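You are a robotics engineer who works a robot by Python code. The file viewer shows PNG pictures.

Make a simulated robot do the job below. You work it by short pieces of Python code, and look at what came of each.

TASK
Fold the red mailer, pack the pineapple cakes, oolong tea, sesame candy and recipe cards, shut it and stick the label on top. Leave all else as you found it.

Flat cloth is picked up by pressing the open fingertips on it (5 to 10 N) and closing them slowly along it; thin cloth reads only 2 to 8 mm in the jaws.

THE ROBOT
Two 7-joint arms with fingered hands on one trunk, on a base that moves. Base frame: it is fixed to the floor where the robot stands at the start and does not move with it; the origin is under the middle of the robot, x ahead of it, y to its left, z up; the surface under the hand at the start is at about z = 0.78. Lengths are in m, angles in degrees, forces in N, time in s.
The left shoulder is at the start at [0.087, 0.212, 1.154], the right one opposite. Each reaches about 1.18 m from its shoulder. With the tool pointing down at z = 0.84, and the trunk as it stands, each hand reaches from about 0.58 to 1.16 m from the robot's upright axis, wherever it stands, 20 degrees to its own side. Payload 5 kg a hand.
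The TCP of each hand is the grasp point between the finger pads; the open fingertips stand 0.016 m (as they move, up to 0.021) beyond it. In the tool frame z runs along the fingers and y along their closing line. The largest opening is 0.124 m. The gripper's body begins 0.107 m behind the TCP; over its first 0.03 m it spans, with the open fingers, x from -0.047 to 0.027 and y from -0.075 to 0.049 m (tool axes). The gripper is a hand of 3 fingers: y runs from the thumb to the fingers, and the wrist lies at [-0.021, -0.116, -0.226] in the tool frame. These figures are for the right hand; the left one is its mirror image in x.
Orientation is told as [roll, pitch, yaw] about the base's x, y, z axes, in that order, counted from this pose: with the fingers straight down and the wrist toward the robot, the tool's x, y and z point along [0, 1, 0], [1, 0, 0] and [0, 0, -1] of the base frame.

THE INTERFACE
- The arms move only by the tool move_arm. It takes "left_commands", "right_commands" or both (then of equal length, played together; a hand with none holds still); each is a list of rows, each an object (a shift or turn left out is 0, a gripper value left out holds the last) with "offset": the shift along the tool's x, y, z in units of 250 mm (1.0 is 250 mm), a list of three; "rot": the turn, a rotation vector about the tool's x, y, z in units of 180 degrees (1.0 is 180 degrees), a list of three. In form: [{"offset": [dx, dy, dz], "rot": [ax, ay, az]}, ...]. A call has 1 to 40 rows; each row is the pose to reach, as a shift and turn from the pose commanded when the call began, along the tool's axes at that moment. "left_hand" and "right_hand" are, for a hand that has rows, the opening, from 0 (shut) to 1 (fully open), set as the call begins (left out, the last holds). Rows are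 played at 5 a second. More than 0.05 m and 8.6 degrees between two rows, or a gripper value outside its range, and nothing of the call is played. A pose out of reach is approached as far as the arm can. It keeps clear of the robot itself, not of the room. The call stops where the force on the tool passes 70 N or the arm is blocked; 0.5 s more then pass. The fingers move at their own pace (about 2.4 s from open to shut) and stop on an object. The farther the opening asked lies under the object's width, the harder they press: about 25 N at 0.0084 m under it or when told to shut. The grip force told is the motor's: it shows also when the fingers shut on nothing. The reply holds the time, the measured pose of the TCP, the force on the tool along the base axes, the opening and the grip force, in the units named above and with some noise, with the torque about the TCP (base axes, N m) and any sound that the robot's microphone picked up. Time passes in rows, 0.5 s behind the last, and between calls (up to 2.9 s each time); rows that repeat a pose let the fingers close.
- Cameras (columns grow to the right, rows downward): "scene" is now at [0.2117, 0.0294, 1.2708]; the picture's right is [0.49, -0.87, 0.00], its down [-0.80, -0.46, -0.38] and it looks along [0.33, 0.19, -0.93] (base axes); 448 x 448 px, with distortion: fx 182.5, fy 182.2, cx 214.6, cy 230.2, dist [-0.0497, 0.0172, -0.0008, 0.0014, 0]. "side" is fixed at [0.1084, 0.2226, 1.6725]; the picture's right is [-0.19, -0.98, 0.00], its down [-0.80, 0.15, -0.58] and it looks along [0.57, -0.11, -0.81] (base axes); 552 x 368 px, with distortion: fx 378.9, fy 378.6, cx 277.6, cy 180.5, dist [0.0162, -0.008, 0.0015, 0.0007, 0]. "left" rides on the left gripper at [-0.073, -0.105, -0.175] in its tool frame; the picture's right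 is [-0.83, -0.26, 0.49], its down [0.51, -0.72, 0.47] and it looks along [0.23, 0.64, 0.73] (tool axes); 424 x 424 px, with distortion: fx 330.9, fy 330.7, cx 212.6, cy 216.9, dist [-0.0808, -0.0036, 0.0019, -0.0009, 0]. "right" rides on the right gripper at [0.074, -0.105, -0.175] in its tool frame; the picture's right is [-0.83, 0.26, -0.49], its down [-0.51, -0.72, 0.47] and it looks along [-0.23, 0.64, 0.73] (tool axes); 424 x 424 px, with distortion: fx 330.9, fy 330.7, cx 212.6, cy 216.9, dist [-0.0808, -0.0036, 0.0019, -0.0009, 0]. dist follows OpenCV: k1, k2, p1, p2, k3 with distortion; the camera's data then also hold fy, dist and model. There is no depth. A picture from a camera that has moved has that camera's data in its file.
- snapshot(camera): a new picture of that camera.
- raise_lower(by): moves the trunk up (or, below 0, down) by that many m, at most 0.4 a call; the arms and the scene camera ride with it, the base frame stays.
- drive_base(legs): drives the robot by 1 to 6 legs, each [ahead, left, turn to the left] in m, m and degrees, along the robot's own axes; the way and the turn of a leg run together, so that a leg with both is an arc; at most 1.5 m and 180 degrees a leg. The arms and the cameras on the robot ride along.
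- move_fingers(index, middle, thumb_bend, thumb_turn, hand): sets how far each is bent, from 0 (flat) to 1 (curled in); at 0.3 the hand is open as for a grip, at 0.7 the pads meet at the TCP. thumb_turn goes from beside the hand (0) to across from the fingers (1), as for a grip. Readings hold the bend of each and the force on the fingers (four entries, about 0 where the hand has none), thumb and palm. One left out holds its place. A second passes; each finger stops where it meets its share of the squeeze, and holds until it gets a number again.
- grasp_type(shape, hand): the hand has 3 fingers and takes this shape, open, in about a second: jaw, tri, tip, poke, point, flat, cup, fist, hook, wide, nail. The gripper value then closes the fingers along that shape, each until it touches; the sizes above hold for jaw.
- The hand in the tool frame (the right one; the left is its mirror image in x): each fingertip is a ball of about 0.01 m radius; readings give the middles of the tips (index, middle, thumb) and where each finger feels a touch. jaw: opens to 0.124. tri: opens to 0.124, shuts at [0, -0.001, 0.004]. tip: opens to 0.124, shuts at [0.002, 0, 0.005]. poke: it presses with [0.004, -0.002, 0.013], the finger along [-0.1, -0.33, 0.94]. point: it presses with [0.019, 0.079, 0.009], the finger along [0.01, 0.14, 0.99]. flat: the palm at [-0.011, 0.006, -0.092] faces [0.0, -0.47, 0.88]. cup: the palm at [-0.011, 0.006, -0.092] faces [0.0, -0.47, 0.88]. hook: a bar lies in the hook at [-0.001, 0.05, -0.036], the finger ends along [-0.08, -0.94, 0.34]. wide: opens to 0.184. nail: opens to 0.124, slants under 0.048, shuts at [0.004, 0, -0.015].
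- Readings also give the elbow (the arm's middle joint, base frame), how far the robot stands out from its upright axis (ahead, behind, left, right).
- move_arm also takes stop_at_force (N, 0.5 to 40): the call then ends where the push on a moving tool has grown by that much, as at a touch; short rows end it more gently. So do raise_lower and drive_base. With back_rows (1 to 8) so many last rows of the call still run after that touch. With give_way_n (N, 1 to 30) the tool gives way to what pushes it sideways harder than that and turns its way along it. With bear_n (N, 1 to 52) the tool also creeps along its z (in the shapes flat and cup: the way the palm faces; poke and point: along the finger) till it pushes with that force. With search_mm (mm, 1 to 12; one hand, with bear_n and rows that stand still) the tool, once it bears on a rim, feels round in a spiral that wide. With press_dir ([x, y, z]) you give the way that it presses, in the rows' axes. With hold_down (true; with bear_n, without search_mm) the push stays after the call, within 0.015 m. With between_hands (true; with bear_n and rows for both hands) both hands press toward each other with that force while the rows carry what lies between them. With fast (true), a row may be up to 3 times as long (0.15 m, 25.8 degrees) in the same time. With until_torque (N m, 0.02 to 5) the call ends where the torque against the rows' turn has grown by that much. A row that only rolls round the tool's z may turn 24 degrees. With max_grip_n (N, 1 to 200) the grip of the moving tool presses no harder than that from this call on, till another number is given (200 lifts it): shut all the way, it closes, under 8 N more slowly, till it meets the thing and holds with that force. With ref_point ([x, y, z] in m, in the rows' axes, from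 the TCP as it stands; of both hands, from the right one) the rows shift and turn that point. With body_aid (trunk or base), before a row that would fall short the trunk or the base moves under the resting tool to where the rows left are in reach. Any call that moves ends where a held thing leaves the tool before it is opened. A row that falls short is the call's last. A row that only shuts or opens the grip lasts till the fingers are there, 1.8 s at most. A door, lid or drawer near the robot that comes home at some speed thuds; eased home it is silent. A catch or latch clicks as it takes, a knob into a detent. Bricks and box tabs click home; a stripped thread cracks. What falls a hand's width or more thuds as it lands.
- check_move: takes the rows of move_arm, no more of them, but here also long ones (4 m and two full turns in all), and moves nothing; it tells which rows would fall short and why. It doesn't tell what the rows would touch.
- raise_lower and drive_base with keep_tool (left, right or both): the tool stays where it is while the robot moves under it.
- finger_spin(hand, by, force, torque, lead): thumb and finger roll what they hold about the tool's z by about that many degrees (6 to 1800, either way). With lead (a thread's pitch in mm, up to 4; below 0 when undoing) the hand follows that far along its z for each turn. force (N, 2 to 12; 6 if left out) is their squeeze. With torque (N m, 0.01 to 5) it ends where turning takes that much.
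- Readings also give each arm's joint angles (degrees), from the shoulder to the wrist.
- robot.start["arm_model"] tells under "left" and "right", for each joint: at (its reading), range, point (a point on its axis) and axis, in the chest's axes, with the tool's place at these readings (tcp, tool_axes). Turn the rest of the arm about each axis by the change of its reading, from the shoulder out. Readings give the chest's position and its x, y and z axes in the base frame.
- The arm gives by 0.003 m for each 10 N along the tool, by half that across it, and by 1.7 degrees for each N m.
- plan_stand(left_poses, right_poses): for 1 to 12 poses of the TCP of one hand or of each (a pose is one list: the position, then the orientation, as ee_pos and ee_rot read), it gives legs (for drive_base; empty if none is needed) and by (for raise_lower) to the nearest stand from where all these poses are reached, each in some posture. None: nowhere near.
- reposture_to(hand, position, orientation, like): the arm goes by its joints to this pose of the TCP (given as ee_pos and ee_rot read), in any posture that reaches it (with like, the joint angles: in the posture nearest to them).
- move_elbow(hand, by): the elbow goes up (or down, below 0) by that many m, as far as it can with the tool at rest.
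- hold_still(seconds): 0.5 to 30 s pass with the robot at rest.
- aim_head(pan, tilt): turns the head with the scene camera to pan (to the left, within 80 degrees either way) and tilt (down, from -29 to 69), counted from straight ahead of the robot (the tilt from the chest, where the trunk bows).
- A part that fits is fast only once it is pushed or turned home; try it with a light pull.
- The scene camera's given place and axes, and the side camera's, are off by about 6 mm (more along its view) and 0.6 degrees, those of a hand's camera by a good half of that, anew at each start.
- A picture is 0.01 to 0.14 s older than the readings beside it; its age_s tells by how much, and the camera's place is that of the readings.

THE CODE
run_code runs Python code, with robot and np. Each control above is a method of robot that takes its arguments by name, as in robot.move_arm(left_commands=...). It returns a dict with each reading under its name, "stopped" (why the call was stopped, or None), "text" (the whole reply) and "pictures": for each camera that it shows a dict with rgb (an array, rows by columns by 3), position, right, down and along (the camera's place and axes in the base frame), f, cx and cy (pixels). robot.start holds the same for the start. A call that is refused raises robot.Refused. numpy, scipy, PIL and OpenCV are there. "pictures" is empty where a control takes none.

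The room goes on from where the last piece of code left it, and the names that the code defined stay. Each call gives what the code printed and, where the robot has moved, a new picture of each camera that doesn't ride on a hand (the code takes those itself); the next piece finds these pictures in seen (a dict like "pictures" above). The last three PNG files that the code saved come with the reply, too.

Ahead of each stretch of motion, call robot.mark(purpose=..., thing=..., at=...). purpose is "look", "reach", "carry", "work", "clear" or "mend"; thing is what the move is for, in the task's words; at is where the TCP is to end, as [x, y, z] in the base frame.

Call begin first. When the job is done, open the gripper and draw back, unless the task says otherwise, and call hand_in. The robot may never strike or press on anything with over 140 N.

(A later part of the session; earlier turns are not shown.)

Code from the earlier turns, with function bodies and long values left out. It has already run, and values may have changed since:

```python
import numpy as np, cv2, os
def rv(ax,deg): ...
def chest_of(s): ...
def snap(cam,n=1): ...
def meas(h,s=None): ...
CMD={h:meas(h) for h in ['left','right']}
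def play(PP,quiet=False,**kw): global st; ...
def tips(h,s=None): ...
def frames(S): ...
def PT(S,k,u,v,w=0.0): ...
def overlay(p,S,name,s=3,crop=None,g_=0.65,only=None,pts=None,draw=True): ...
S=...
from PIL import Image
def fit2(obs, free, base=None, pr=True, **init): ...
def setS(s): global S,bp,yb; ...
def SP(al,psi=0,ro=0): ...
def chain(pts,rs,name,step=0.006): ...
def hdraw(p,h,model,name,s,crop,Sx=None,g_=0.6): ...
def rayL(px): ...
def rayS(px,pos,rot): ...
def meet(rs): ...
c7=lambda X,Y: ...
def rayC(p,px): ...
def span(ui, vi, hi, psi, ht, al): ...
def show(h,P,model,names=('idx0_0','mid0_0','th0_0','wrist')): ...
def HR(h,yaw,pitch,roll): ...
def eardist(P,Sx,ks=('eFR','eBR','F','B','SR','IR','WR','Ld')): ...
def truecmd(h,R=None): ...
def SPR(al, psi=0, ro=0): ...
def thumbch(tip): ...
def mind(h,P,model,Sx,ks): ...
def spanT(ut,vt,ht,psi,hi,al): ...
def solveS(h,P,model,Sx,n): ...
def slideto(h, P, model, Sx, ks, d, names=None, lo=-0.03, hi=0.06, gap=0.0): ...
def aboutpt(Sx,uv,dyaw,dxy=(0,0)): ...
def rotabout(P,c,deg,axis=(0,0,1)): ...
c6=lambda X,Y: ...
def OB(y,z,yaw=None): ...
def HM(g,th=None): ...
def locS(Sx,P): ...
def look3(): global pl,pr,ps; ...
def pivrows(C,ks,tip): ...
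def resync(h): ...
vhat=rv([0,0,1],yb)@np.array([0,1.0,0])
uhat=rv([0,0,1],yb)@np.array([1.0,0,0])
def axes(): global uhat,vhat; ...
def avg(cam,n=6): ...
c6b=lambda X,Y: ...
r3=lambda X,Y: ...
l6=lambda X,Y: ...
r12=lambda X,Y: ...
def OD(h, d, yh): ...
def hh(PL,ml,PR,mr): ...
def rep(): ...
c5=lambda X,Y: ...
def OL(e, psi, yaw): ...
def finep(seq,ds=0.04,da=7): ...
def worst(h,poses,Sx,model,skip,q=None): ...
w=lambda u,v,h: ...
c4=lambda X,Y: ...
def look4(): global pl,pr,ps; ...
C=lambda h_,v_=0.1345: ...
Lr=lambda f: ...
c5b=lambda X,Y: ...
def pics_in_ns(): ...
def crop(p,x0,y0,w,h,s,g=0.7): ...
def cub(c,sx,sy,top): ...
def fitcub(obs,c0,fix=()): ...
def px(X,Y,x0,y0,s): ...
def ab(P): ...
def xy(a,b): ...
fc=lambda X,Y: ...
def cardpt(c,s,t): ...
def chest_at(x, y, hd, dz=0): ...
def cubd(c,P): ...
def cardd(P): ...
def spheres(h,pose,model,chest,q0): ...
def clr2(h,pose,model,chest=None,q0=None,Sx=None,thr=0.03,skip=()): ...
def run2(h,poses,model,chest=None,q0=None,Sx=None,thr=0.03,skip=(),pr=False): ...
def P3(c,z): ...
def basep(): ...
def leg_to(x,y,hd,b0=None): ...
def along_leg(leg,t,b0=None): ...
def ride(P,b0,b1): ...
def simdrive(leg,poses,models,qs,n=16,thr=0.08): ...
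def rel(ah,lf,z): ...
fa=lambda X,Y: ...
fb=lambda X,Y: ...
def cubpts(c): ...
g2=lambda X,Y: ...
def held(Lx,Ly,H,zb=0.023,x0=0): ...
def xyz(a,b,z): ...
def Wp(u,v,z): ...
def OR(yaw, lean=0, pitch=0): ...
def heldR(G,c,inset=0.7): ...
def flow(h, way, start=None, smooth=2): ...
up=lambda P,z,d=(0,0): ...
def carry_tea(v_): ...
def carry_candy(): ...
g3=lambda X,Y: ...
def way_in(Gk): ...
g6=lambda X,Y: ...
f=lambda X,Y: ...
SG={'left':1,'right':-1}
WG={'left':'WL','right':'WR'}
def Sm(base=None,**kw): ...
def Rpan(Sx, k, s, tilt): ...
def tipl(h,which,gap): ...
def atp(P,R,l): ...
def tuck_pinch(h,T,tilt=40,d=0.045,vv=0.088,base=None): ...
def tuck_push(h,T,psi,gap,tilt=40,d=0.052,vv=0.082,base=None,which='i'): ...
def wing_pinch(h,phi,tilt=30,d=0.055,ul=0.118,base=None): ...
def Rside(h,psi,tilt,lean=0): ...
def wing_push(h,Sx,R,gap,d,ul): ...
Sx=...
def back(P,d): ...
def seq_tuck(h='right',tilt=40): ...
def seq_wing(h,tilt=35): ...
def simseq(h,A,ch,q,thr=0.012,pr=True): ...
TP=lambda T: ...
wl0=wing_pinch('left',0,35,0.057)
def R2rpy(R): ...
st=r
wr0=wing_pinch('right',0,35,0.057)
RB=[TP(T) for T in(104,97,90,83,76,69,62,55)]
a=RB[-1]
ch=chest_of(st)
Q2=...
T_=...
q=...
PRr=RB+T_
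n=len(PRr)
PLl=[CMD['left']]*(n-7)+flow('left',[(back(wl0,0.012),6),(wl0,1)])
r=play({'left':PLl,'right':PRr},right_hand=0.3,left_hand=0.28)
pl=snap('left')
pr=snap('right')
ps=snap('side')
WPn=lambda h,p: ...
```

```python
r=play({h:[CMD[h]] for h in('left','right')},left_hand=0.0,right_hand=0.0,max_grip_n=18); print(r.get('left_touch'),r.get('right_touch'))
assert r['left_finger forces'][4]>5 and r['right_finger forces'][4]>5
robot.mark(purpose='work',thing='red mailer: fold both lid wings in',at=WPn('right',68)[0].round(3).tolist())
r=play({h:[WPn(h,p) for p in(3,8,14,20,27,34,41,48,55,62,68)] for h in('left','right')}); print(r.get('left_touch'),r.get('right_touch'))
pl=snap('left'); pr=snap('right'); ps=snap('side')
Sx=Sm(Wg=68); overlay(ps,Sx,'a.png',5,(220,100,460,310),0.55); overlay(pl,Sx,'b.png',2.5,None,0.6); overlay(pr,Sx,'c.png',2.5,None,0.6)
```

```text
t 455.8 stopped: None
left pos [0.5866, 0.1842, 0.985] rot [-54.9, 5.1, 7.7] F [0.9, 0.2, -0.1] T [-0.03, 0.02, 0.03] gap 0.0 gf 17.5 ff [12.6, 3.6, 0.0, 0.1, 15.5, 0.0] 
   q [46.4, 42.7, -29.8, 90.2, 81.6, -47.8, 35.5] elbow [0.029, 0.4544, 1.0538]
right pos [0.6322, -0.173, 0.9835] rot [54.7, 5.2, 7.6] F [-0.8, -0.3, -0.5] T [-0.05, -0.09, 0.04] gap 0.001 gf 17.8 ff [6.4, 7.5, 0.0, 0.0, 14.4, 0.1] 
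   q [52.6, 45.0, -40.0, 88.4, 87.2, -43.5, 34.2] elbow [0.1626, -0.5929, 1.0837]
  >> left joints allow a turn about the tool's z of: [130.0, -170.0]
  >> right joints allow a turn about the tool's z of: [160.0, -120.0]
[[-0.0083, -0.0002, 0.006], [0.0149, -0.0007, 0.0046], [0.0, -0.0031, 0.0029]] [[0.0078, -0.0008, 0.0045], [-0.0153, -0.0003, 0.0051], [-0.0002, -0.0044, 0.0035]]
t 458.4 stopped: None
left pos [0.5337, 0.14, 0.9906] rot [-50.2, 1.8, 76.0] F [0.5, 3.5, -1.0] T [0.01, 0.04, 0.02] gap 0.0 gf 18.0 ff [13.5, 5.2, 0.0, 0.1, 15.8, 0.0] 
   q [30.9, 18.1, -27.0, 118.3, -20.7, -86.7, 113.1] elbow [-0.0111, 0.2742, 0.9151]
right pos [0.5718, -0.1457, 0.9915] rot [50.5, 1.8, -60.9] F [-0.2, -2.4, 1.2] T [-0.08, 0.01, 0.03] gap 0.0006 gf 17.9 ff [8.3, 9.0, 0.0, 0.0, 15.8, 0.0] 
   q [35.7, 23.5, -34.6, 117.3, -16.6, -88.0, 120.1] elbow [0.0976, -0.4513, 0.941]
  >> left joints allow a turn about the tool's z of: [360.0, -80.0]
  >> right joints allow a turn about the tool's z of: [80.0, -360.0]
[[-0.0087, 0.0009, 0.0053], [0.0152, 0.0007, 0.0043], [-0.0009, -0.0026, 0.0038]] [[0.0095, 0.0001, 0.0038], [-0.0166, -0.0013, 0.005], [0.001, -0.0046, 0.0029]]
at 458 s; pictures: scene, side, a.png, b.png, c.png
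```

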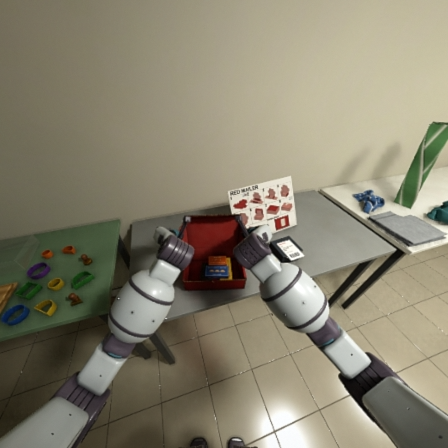

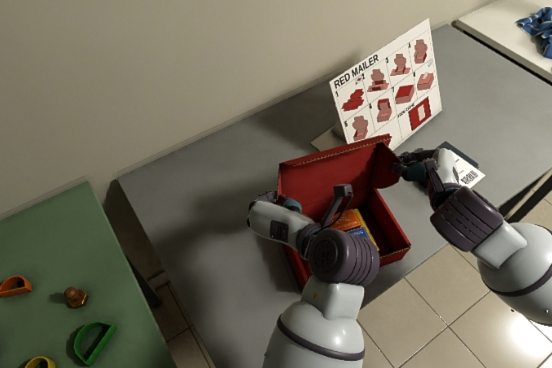

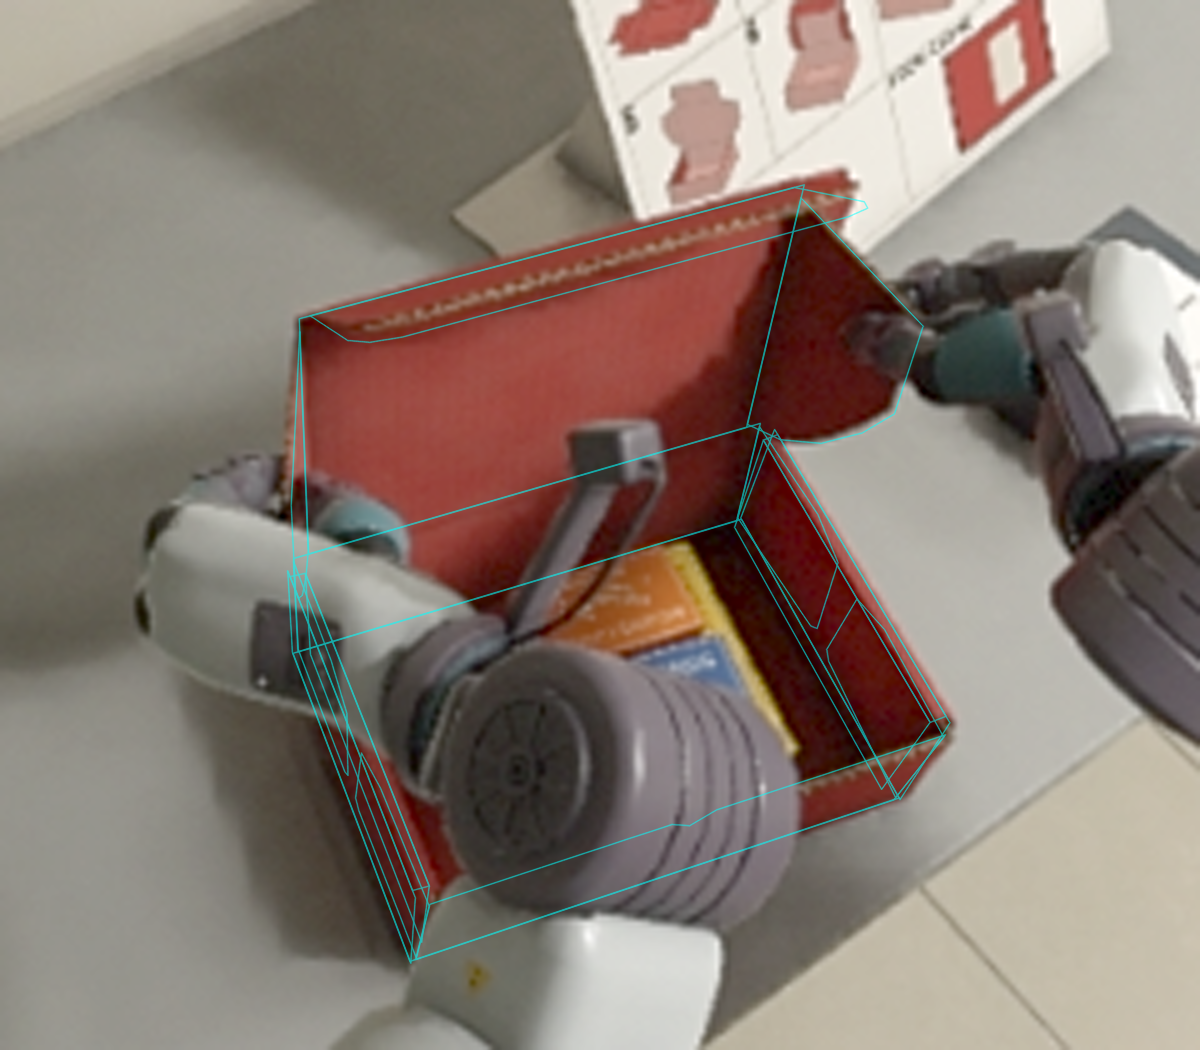

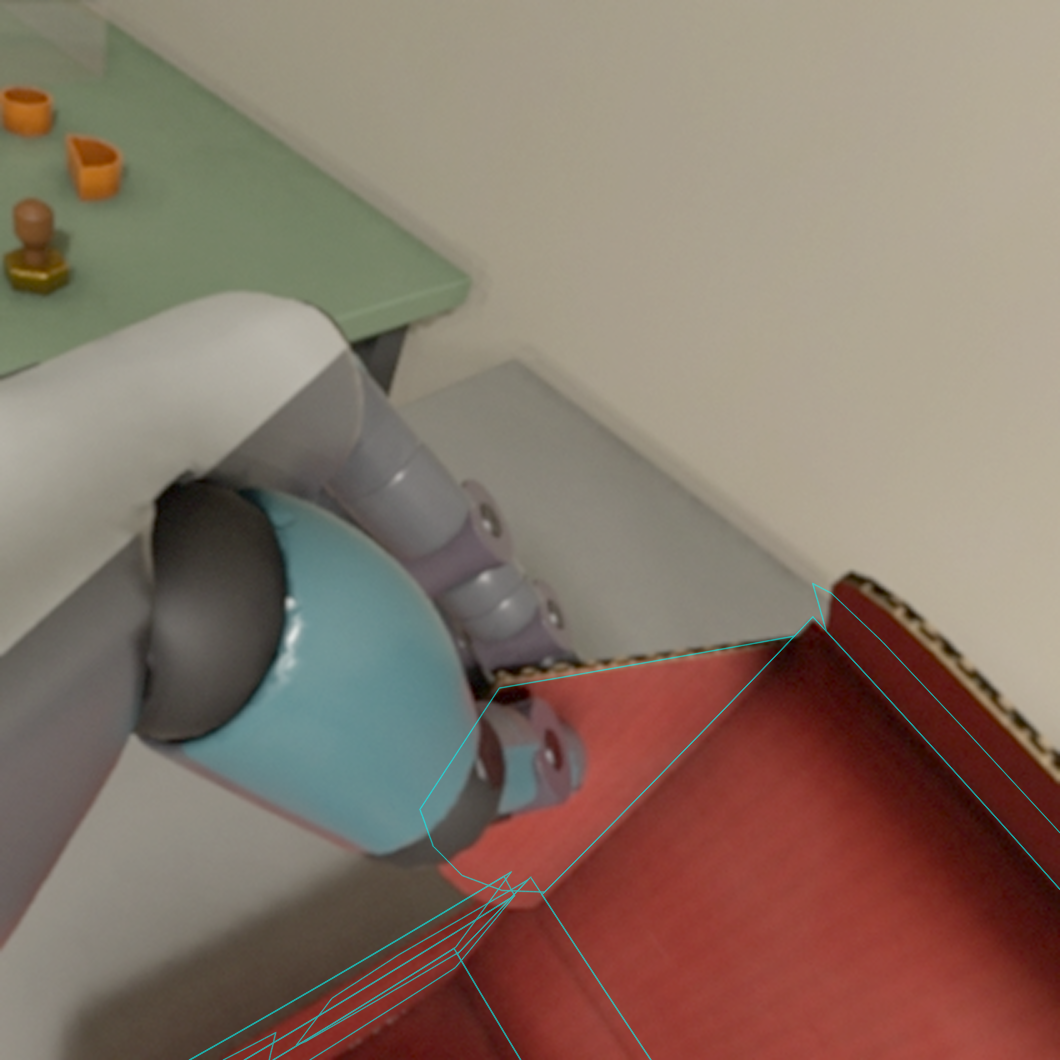

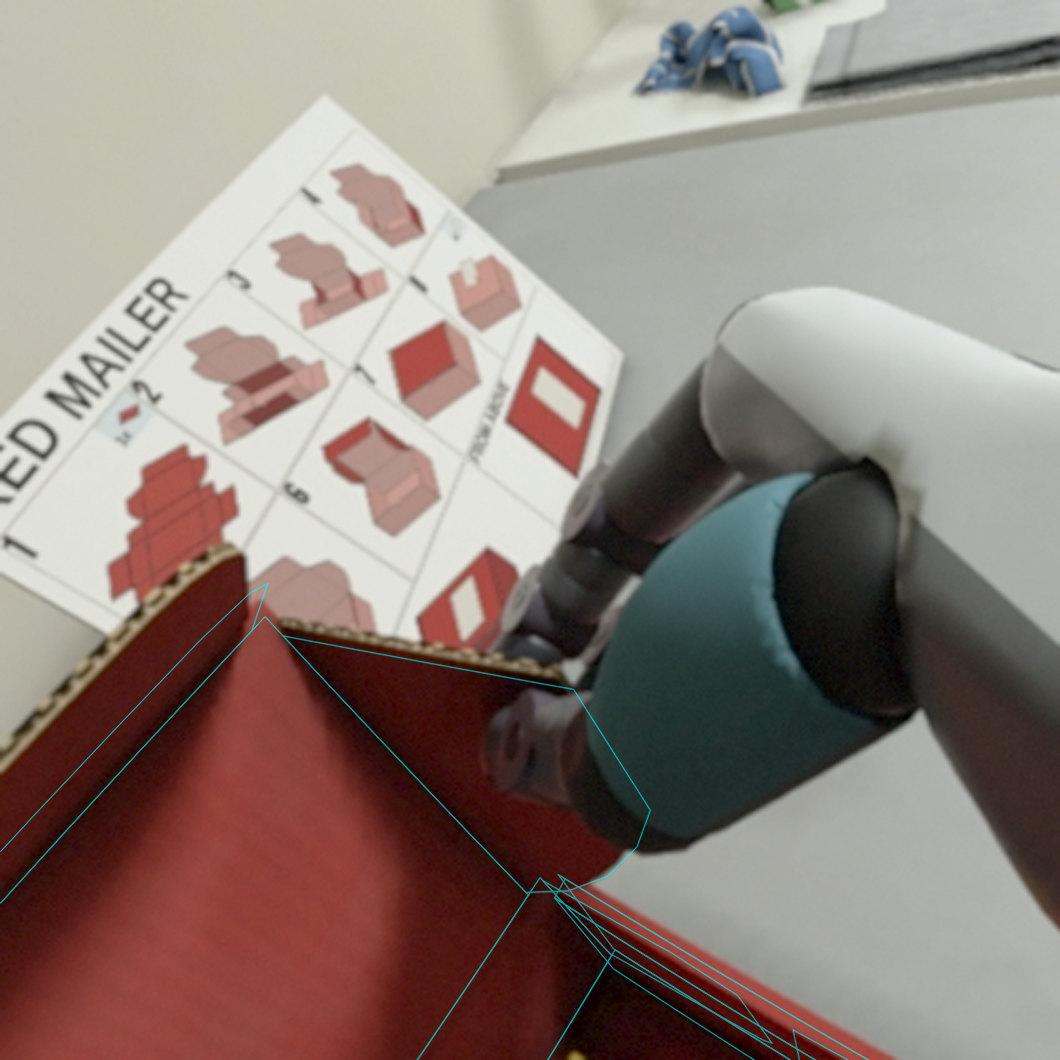

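```python
fs=lambda X,Y:px(X,Y,220,100,5); fh=lambda X,Y:px(X,Y,0,0,2.5)
ob=[(ps,fs(955,725),'F',-0.1696,-0.1273),(ps,fs(412,965),'base',-0.0866,0.1302),(ps,fs(297,316),'Ld',0.339,0.1195),(ps,fs(925,322),'WR',0.305,-0.1935),
 (pl,fh(815,618),'Ld',0.339,0.1195),(pl,fh(495,683),'WL',0.305,0.1935),(pl,fh(540,900),'WL',0.172,0.1195),(pr,fh(283,622),'WR',0.331,-0.1195),(pr,fh(568,673),'WR',0.305,-0.1935),(pr,fh(545,885),'WR',0.172,-0.1195)]
s6=fit2(ob,['x','y','yaw','Ld','WL','WR'],Sm(Wg=66))
def inpan(Sx,k,P): R,t=frames(Sx)[k]; return R.T@(P-t)
for h in('left','right'): print(h,[ (inpan(s6,WG[h],p)-[0.1696,SG[h]*0.1195,0]).round(4).tolist() for p in tips(h)],(meas(h)[0]-CMD[h][0]).round(4))
def push_rows(h):
    out=[(WPn(h,71),Sm(Wg=71,Tk=49),0.003)]
    for p,ps_,g in((75,72,0.006),(79,68,0.017),(83,62,0.027),(87,55,0.036),(90,48,0.036),(93,41,0.036),(95,34,0.036),(97,27,0.036),(99,20,0.036),(100,13,0.036),(101,6,0.036),(101,1,0.036)):
        Sx=Sm(Wg=p,Tk=49); t=35+5*(72-ps_)/72
        out.append((wing_push(h,Sx,Rpan(Sm(Wg=ps_),WG[h],SG[h],t),g,0.052-0.009*np.radians(p-ps_),0.1254),Sx,g))
    return out
ch=chest_of(st); PW={h:push_rows(h) for h in('left','right')}
for h in PW:
    Q=simseq(h,PW[h],ch,np.array(st[h+'_joint angles']))
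    R_=PW[h][-1][0][1]
    Q=simseq(h,[(wing_push(h,Sm(Wg=100,al=a,Tk=49),R_,0.036,0.0363,0.1254),Sm(Wg=100,al=a,Tk=49),0.036) for a in np.linspace(88,32,10)],ch,Q[-1])
print([hh(a[0],HM(a[2]),b[0],HM(a[2]))[0] for a,b in zip(PW['left'],PW['right'])])
```

```text
{'x': 0.503, 'y': -0.0125, 'yaw': 8.3032, 'Ld': -0.7896, 'WL': 64.6101, 'WR': 68.066} res [-0.2, 1.1, 2.0, -0.1, 1.3, 0.6, 0.1, -0.8, 0.0, 2.1, 0.9, -0.1, 0.2, 0.3, -0.5, 2.2, 0.4, 0.2, -6.9, 0.7]
left [[0.1257, 0.0516, -0.0079], [0.1052, 0.066, -0.0087], [0.1184, 0.0581, 0.0086]] [-0.0009  0.0015  0.0006]
right [[0.1253, -0.0541, -0.007], [0.104, -0.0691, -0.0044], [0.1191, -0.0592, 0.0122]] [ 0.0007 -0.0024  0.0015]
left q0 [ 31  17 -28 118 -24 -89 114] qe [ 43  46 -33 105  67 -48  52] maxstep [ 3  4  2  4 12  5 11] j6 [-89, -84, -70, -55, -48] j7max 115.0 {'WL': ('idx0_0', -0.001, 1), 'Ld': ('idx0_4', 0.01, 12)}
left q0 [ 41  47 -32 107  67 -48  53] qe [ 28  50 -32 112  61 -38  53] maxstep [2 1 0 2 1 1 1] j6 [-48, -45, -41, -38] j7max 55.0 {'Ld': ('idx0_4', 0.008, 3), 'WL': ('idx0_0', -0.001, 0), 'eFL': ('mid0_0', 0.009, 9), 'SL': ('mid0_0', 0.004, 9), 'TL': ('mid0_0', 0.004, 9), 'IL': ('mid0_0', 0.01, 9)}
right q0 [ 36  22 -35 117 -19 -91 121] qe [ 51  49 -44 103  71 -43  54] maxstep [ 4  4  3  4 13  6 12] j6 [-91, -86, -69, -51, -43] j7max 121.0 {'WR': ('idx0_0', -0.001, 1), 'Ld': ('idx0_4', 0.01, 12)}
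right q0 [ 49  51 -44 106  70 -42  55] qe [ 37  54 -45 111  62 -32  57] maxstep [2 1 0 2 1 1 1] j6 [-42, -39, -36, -32] j7max 58.0 {'Ld': ('idx0_4', 0.008, 3), 'WR': ('idx0_0', -0.001, 0), 'eFR': ('mid0_0', 0.009, 9), 'SR': ('mid0_0', 0.004, 9), 'TR': ('mid0_0', 0.004, 9), 'IR': ('mid0_0', 0.01, 9)}
[0.083, 0.065, 0.08, 0.103, 0.126, 0.16, 0.172, 0.181, 0.191, 0.202, 0.215, 0.225, 0.225]
at 458 s; pictures: none, as the robot has not moved
```

```python
robot.mark(purpose='work',thing='red mailer: fold both lid wings in',at=PW['right'][-1][0][0].round(3).tolist())
r=play({h:[a[0] for a in PW[h]] for h in PW},left_hand=0.29,right_hand=0.29); print(r.get('left_touch'),r.get('right_touch'))
pl=snap('left'); pr=snap('right'); ps=snap('side'); pc=snap('scene')
Sx=Sm(Wg=101,Tk=49); overlay(ps,Sx,'a.png',5,(220,100,460,310),0.55); overlay(pc,Sx,'b.png',9,(155,190,275,300),0.55)
overlay(pl,Sx,'l.png',2,None,0.6); overlay(pr,Sx,'r.png',2,None,0.6); Image.fromarray(np.hstack([np.array(Image.open('l.png')),np.array(Image.open('r.png'))])).save('c.png')
import os; os.remove('l.png'); os.remove('r.png')
```

```text
t 461.8 stopped: None
left pos [0.528, 0.1272, 0.9927] rot [-50.0, 5.1, 8.8] F [0.0, 2.3, 0.7] T [-0.01, -0.02, 0.08] gap 0.0363 gf 0.0 ff [2.6, 0.1, 0.1, 0.0, 0.0, 0.1] 
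   q [42.6, 45.4, -31.6, 104.7, 66.6, -48.9, 52.0] elbow [-0.0048, 0.47, 1.0507]
right pos [0.5613, -0.1331, 0.9919] rot [49.9, 5.1, 6.2] F [-0.7, -2.2, -0.5] T [-0.02, -0.01, -0.01] gap 0.0367 gf 0.0 ff [2.6, 0.1, 0.0, 0.1, 0.0, 0.0] 
   q [50.8, 49.0, -43.9, 103.2, 70.2, -42.6, 53.8] elbow [0.1443, -0.6184, 1.0919]
  >> left joints allow a turn about the tool's z of: [190.0, -140.0]
  >> right joints allow a turn about the tool's z of: [140.0, -190.0]
[[-0.0148, 0.0286, 0.0158], None, None] [[0.0138, 0.0267, 0.016], None, None]
at 462 s; pictures: scene, side, a.png, b.png, c.png
```

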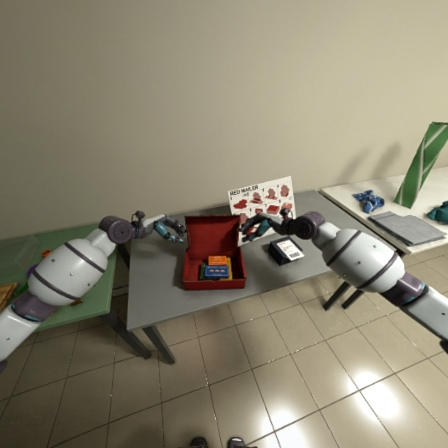

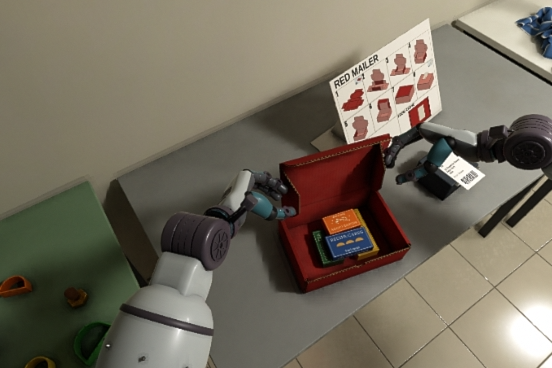

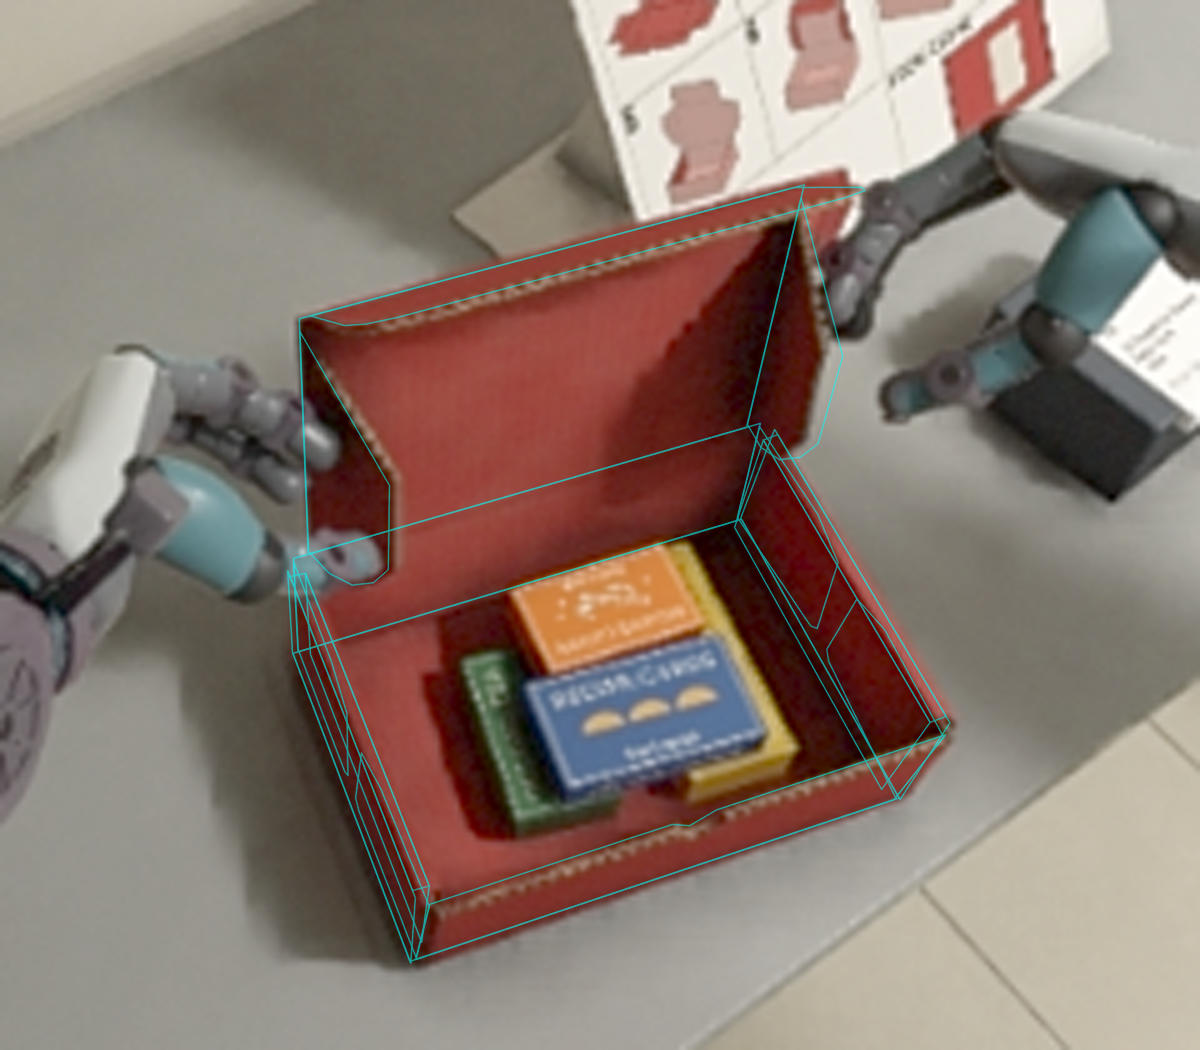

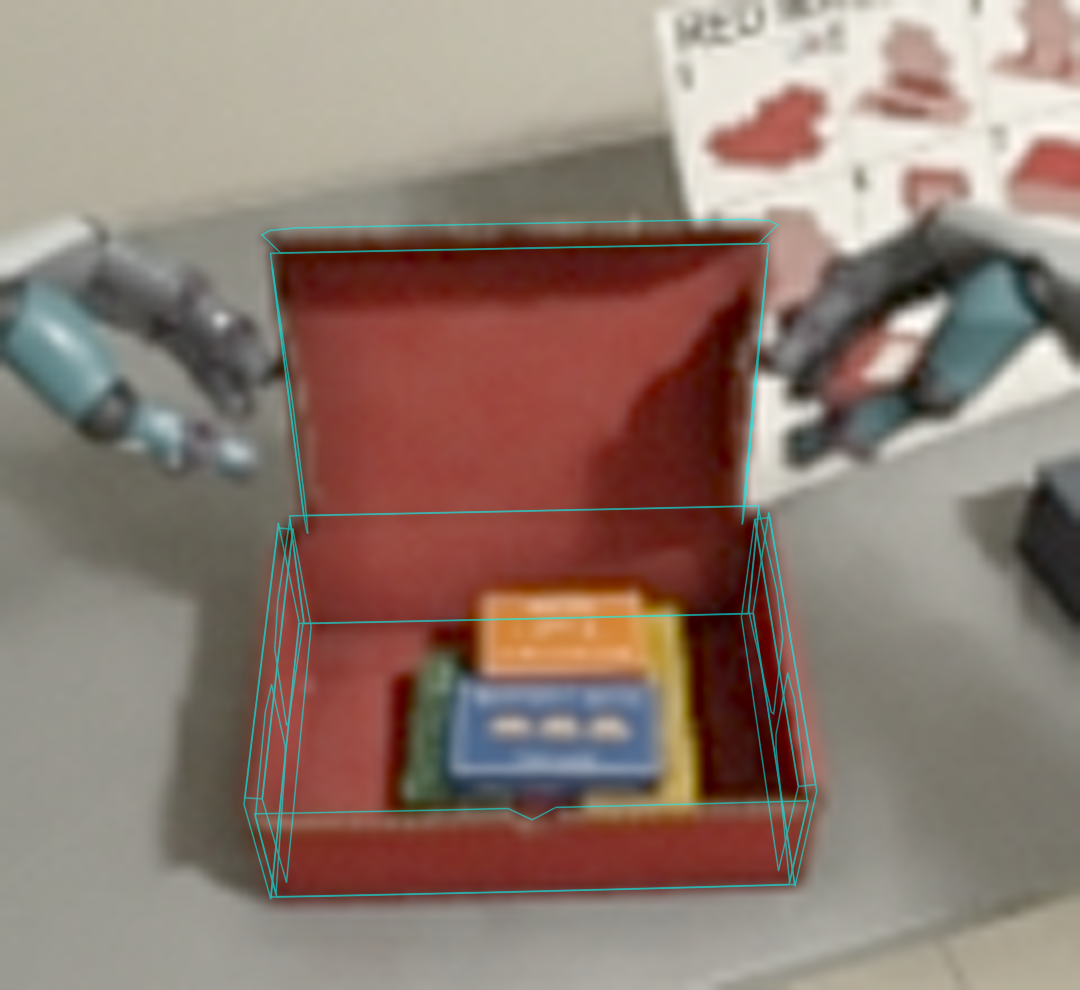

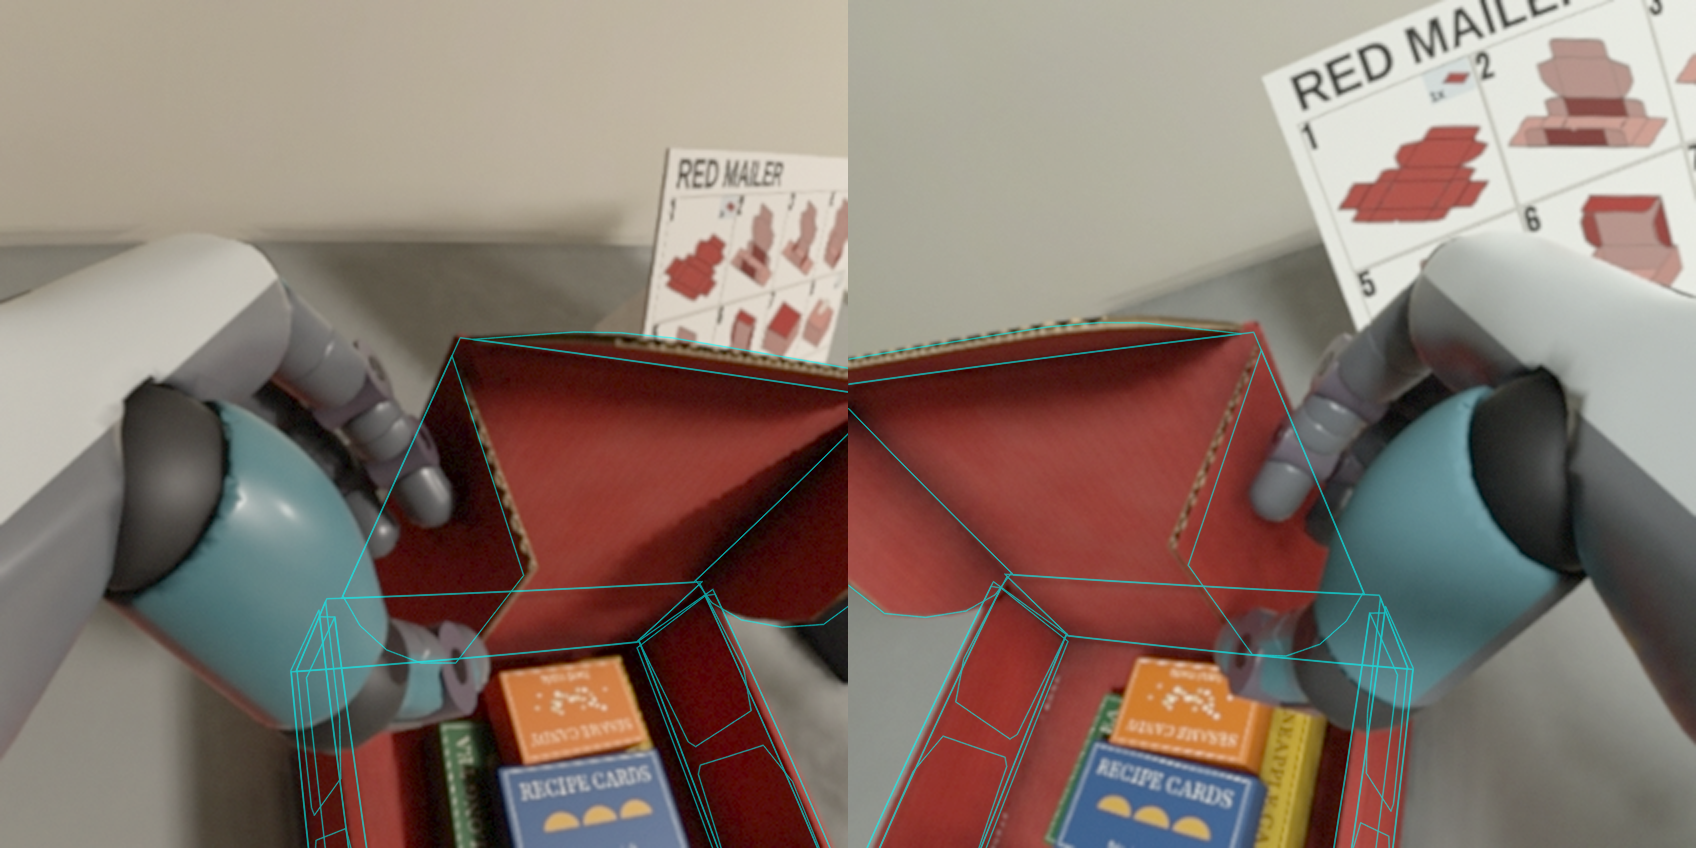

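```python
Hh=PT(S,'Ld',0.1696,0)
def lower_rows(h,angs):
    I0=CMD[h][0]+CMD[h][1]@tipl(h,'i',0.036); R_=CMD[h][1]; out=[]
    for a in angs:
        I=Hh+rv(vhat,-a)@(I0-Hh); Rn=rv(uhat,SG[h]*8*a/60)@R_
        out.append(atp(I,Rn,tipl(h,'i',0.036)))
    return out
angs=[2,6,11,17,23,29,35,41,47,52,57,60]
LW={h:lower_rows(h,angs) for h in('left','right')}
for h in LW:
    print(LW[h][-1][1][:,2].round(2)); Q=simseq(h,[(P,Sm(Wg=101,Tk=49,al=95-a),0.036) for P,a in zip(LW[h],angs)],chest_of(st),np.array(st[h+'_joint angles']))
assert LW['left'][-1][1][2,2]<-0.7
robot.mark(purpose='work',thing='red mailer: lower the lid, wings inside',at=LW['right'][-1][0].round(3).tolist())
r=play(LW); print(r.get('left_touch'),r.get('right_touch'))
def shots(Sx):
    global pl,pr,ps,pc
    pl=snap('left'); pr=snap('right'); ps=snap('side'); pc=snap('scene'); draws(Sx)
def draws(Sx,draw=True):
    overlay(pl,Sx,'a.png',2,None,0.6,draw=draw); L_=np.array(Image.open('a.png')); overlay(pr,Sx,'a.png',2,None,0.6,draw=draw); R_=np.array(Image.open('a.png'))
    overlay(ps,Sx,'a.png',5,(220,130,460,320),0.55,draw=draw); overlay(pc,Sx,'b.png',9,(155,200,275,305),0.55,draw=draw); Image.fromarray(np.hstack([L_,R_])).save('c.png')
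shots(Sm(Wg=101,Tk=49,al=35))
```

```text
[ 0.04 -0.67 -0.74]
left q0 [ 42  46 -32 105  67 -49  52] qe [ 30  50 -33 115  52 -46  59] maxstep [1 1 0 2 2 0 1] j6 [-49, -49, -48, -47] j7max 59.0 {'Ld': ('idx0_4', 0.007, 4), 'WL': ('idx0_0', -0.001, 0)}
[-0.13  0.66 -0.74]
right q0 [ 50  49 -44 104  70 -43  54] qe [ 40  54 -46 114  53 -41  63] maxstep [1 1 0 2 2 0 1] j6 [-43, -42, -42, -41] j7max 63.0 {'Ld': ('idx0_4', 0.007, 4), 'WR': ('idx0_0', -0.001, 0)}
t 464.8 stopped: None
left pos [0.4313, 0.1133, 0.9073] rot [-42.0, 5.0, 9.5] F [-0.2, -0.1, -0.2] T [0.02, 0.01, -0.05] gap 0.0368 gf 0.0 ff [0.0, 0.0, 0.0, 0.1, 0.1, 0.1] 
   q [30.0, 49.4, -32.3, 115.3, 51.3, -47.0, 59.0] elbow [-0.0789, 0.482, 1.0435]
right pos [0.4633, -0.146, 0.9068] rot [42.2, 5.0, 5.5] F [-0.3, 0.1, -0.6] T [0.03, 0.0, 0.02] gap 0.0369 gf 0.1 ff [0.0, 0.1, 0.1, 0.0, 0.0, 0.1] 
   q [39.3, 53.5, -44.7, 114.0, 52.6, -41.3, 63.3] elbow [0.0761, -0.6498, 1.0807]
  >> left joints allow a turn about the tool's z of: [20.0, -130.0]
  >> right joints allow a turn about the tool's z of: [130.0, -20.0]
None None
at 465 s; pictures: scene, side, a.png, b.png, c.png
```

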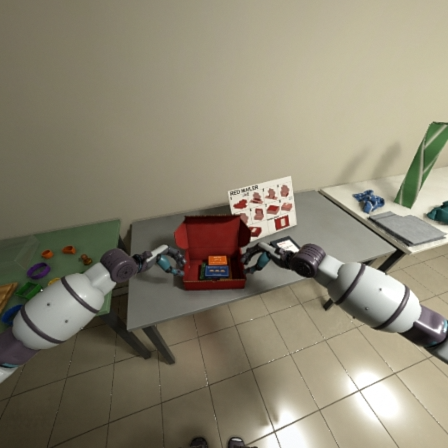

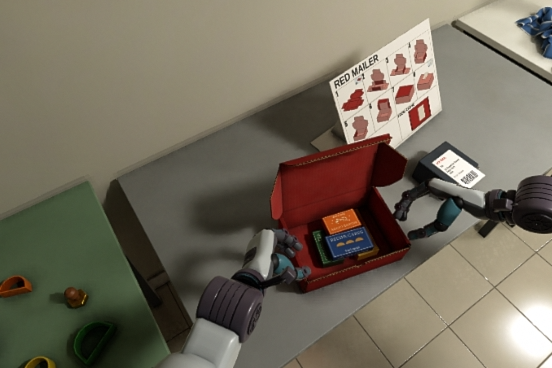

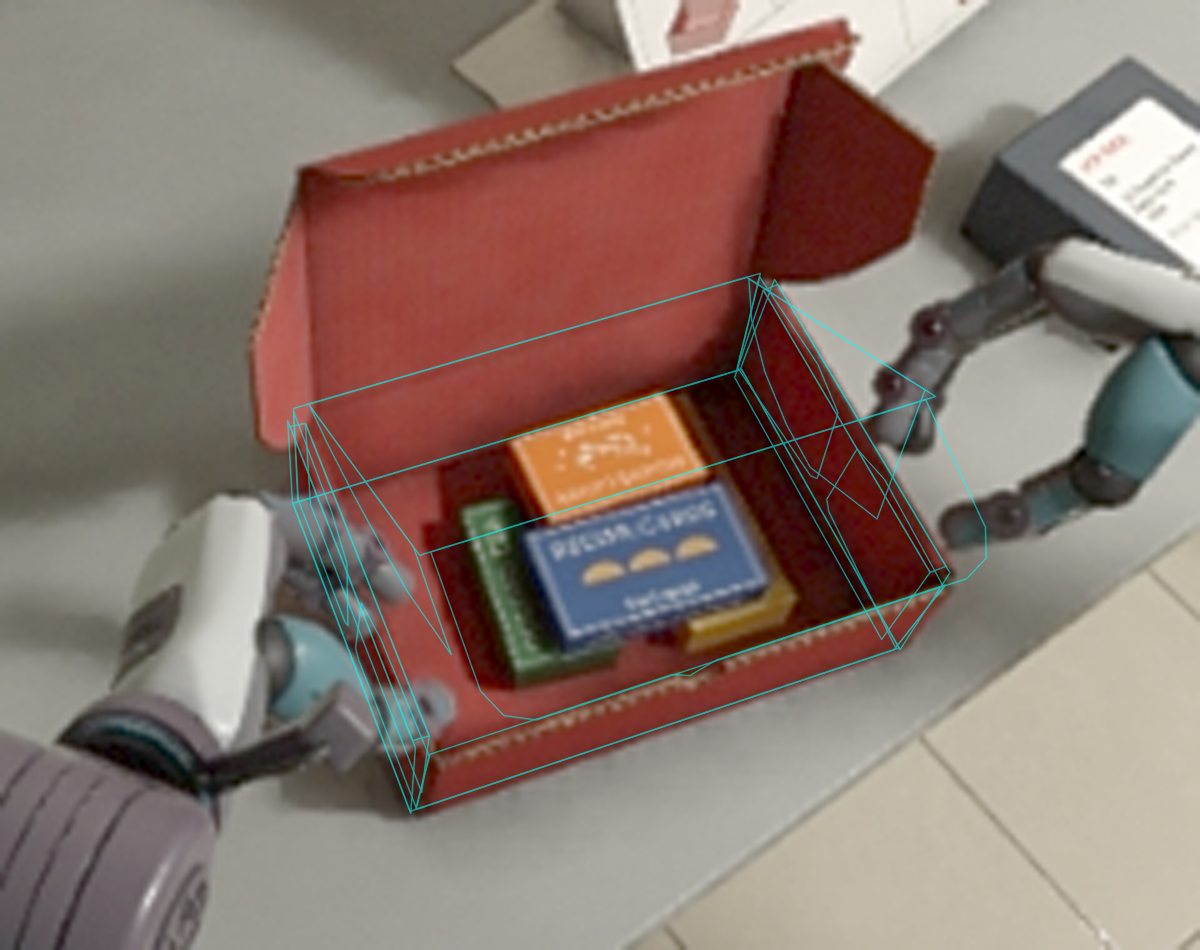

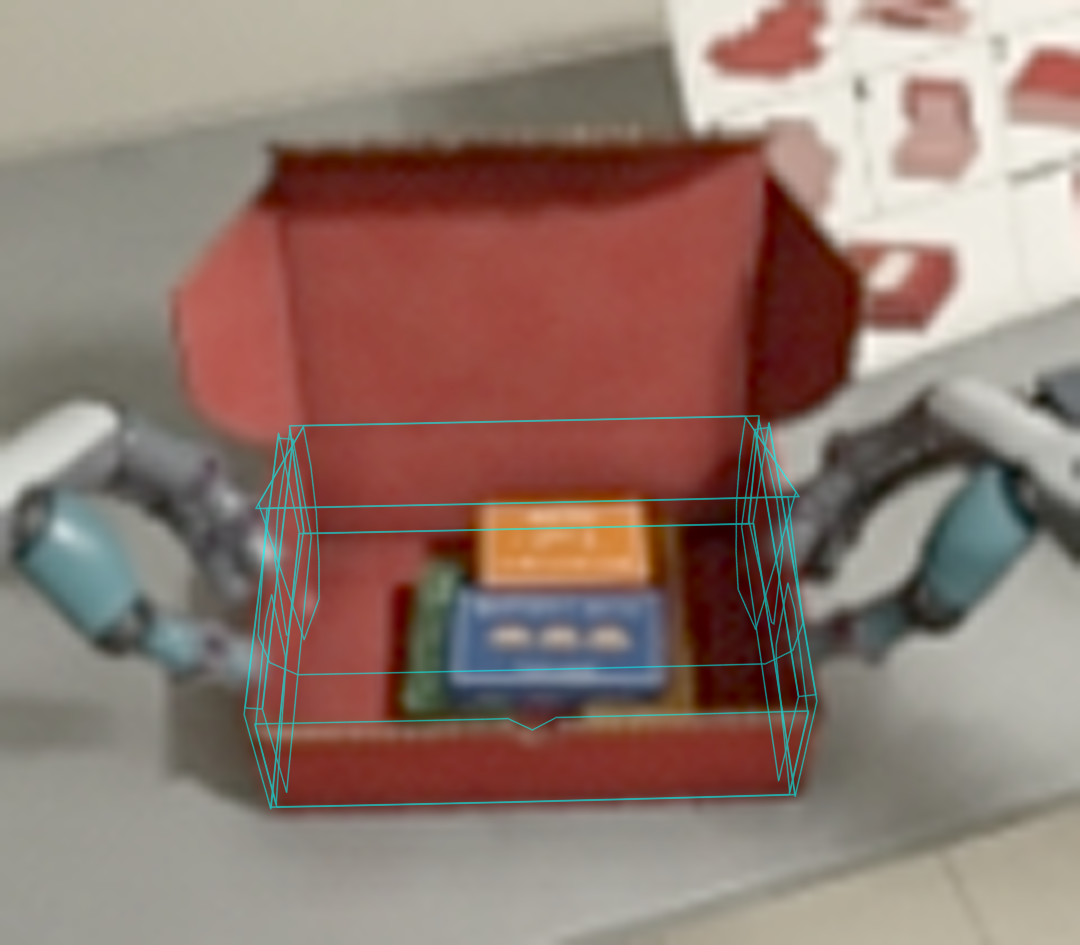

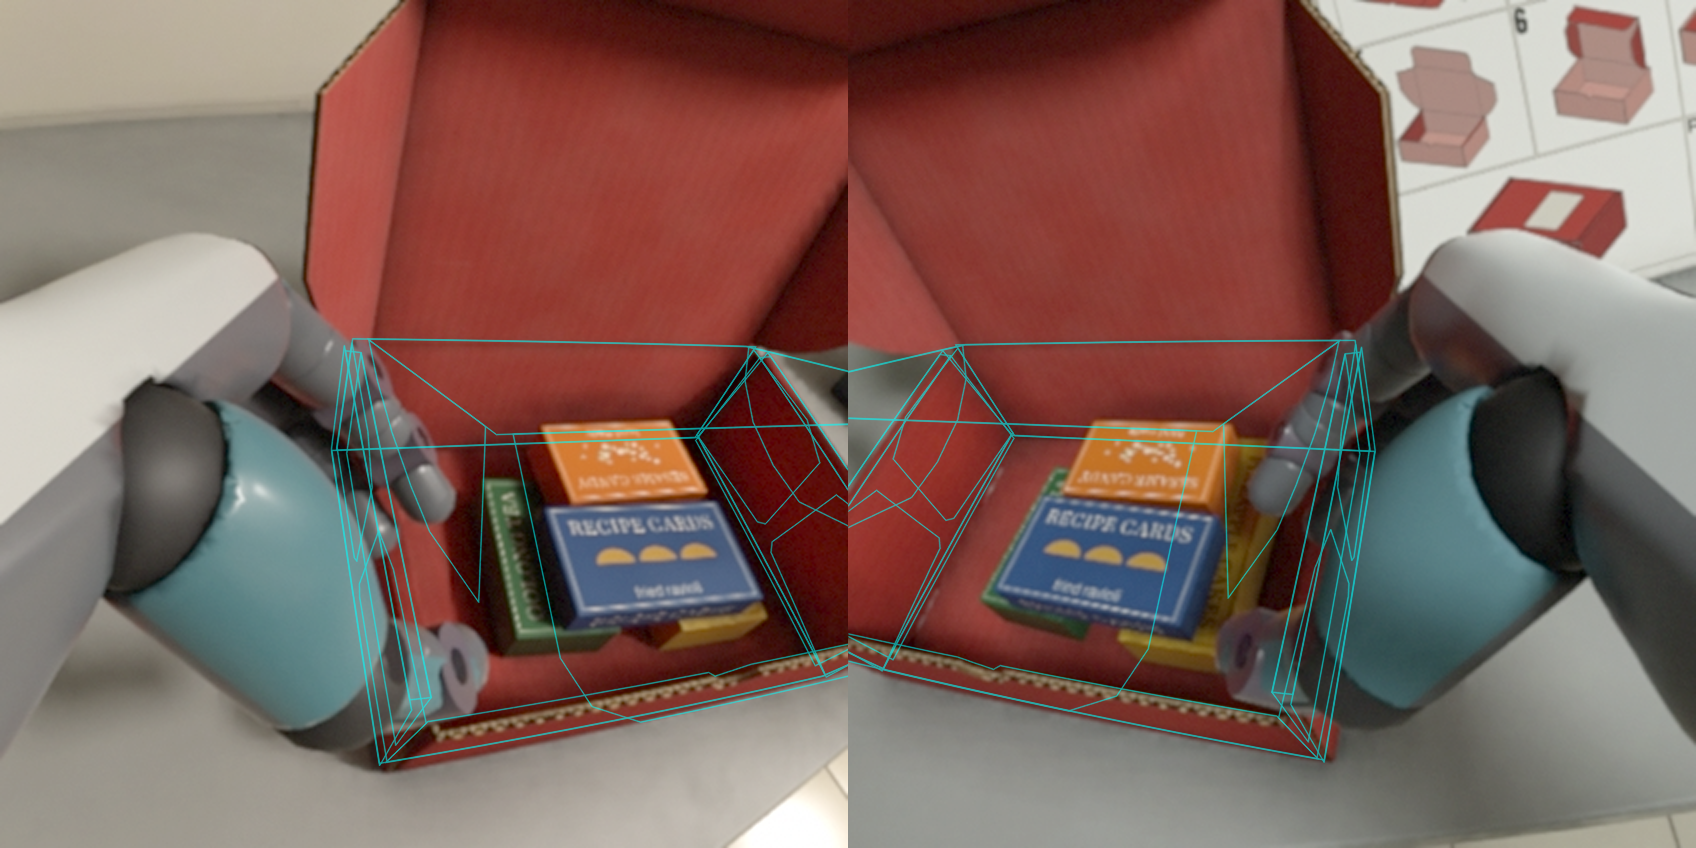

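```python
fs=lambda X,Y:px(X,Y,220,130,5); fl=lambda X,Y:px(X,Y,0,0,2); fr=lambda X,Y:px(X-848,Y,0,0,2)
ob=[(ps,fs(955,577),'F',-0.1696,-0.1273),(ps,fs(418,818),'base',-0.0866,0.1302),(ps,fs(432,765),'F',-0.1696,0.1273),(ps,fs(688,686),'F',-0.1586,0),(ps,fs(301,168),'Ld',0.339,0.1195),(ps,fs(935,150),'WR',0.305,-0.1935),(ps,fs(913,237),'WR',0.245,-0.1935),(ps,fs(252,352),'WL',0.305,0.1935),(ps,fs(259,438),'WL',0.245,0.1935),
 (pl,fl(318,96),'WL',0.305,0.1935),(pl,fl(305,278),'WL',0.245,0.1935),(pl,fl(388,772),'base',-0.0866,0.1302),(pl,fl(436,735),'F',-0.1696,0.1273),(pl,fl(730,686),'F',-0.1586,0),
 (pr,fr(1385,92),'WR',0.305,-0.1935),(pr,fr(1400,272),'WR',0.245,-0.1935),(pr,fr(1338,760),'base',-0.0866,-0.1302),(pr,fr(990,676),'F',-0.1586,0)]
s7=fit2(ob,['x','y','yaw','F','Ld','WL','WR'],Sm(Wg=52,Tk=49))
draws(s7)
```

```text
{'x': 0.5018, 'y': -0.0101, 'yaw': 8.3684, 'F': 85.8019, 'Ld': -1.7298, 'WL': 54.5222, 'WR': 56.2983} res [-0.8, 1.6, 0.0, 0.0, 1.5, -0.3, 1.9, -1.3, -1.0, -0.0, 0.3, -0.6, -0.6, 0.2, -0.3, -0.6, -0.1, -0.4, 0.3, 0.6, -0.2, -0.8, -0.8, 0.4, 1.2, 0.7, -3.5, -2.0, 0.3, 2.0, -0.2, -0.7, -4.2, 0.4, 2.6, 0.6]
at 465 s; pictures: a.png, b.png, c.png
```

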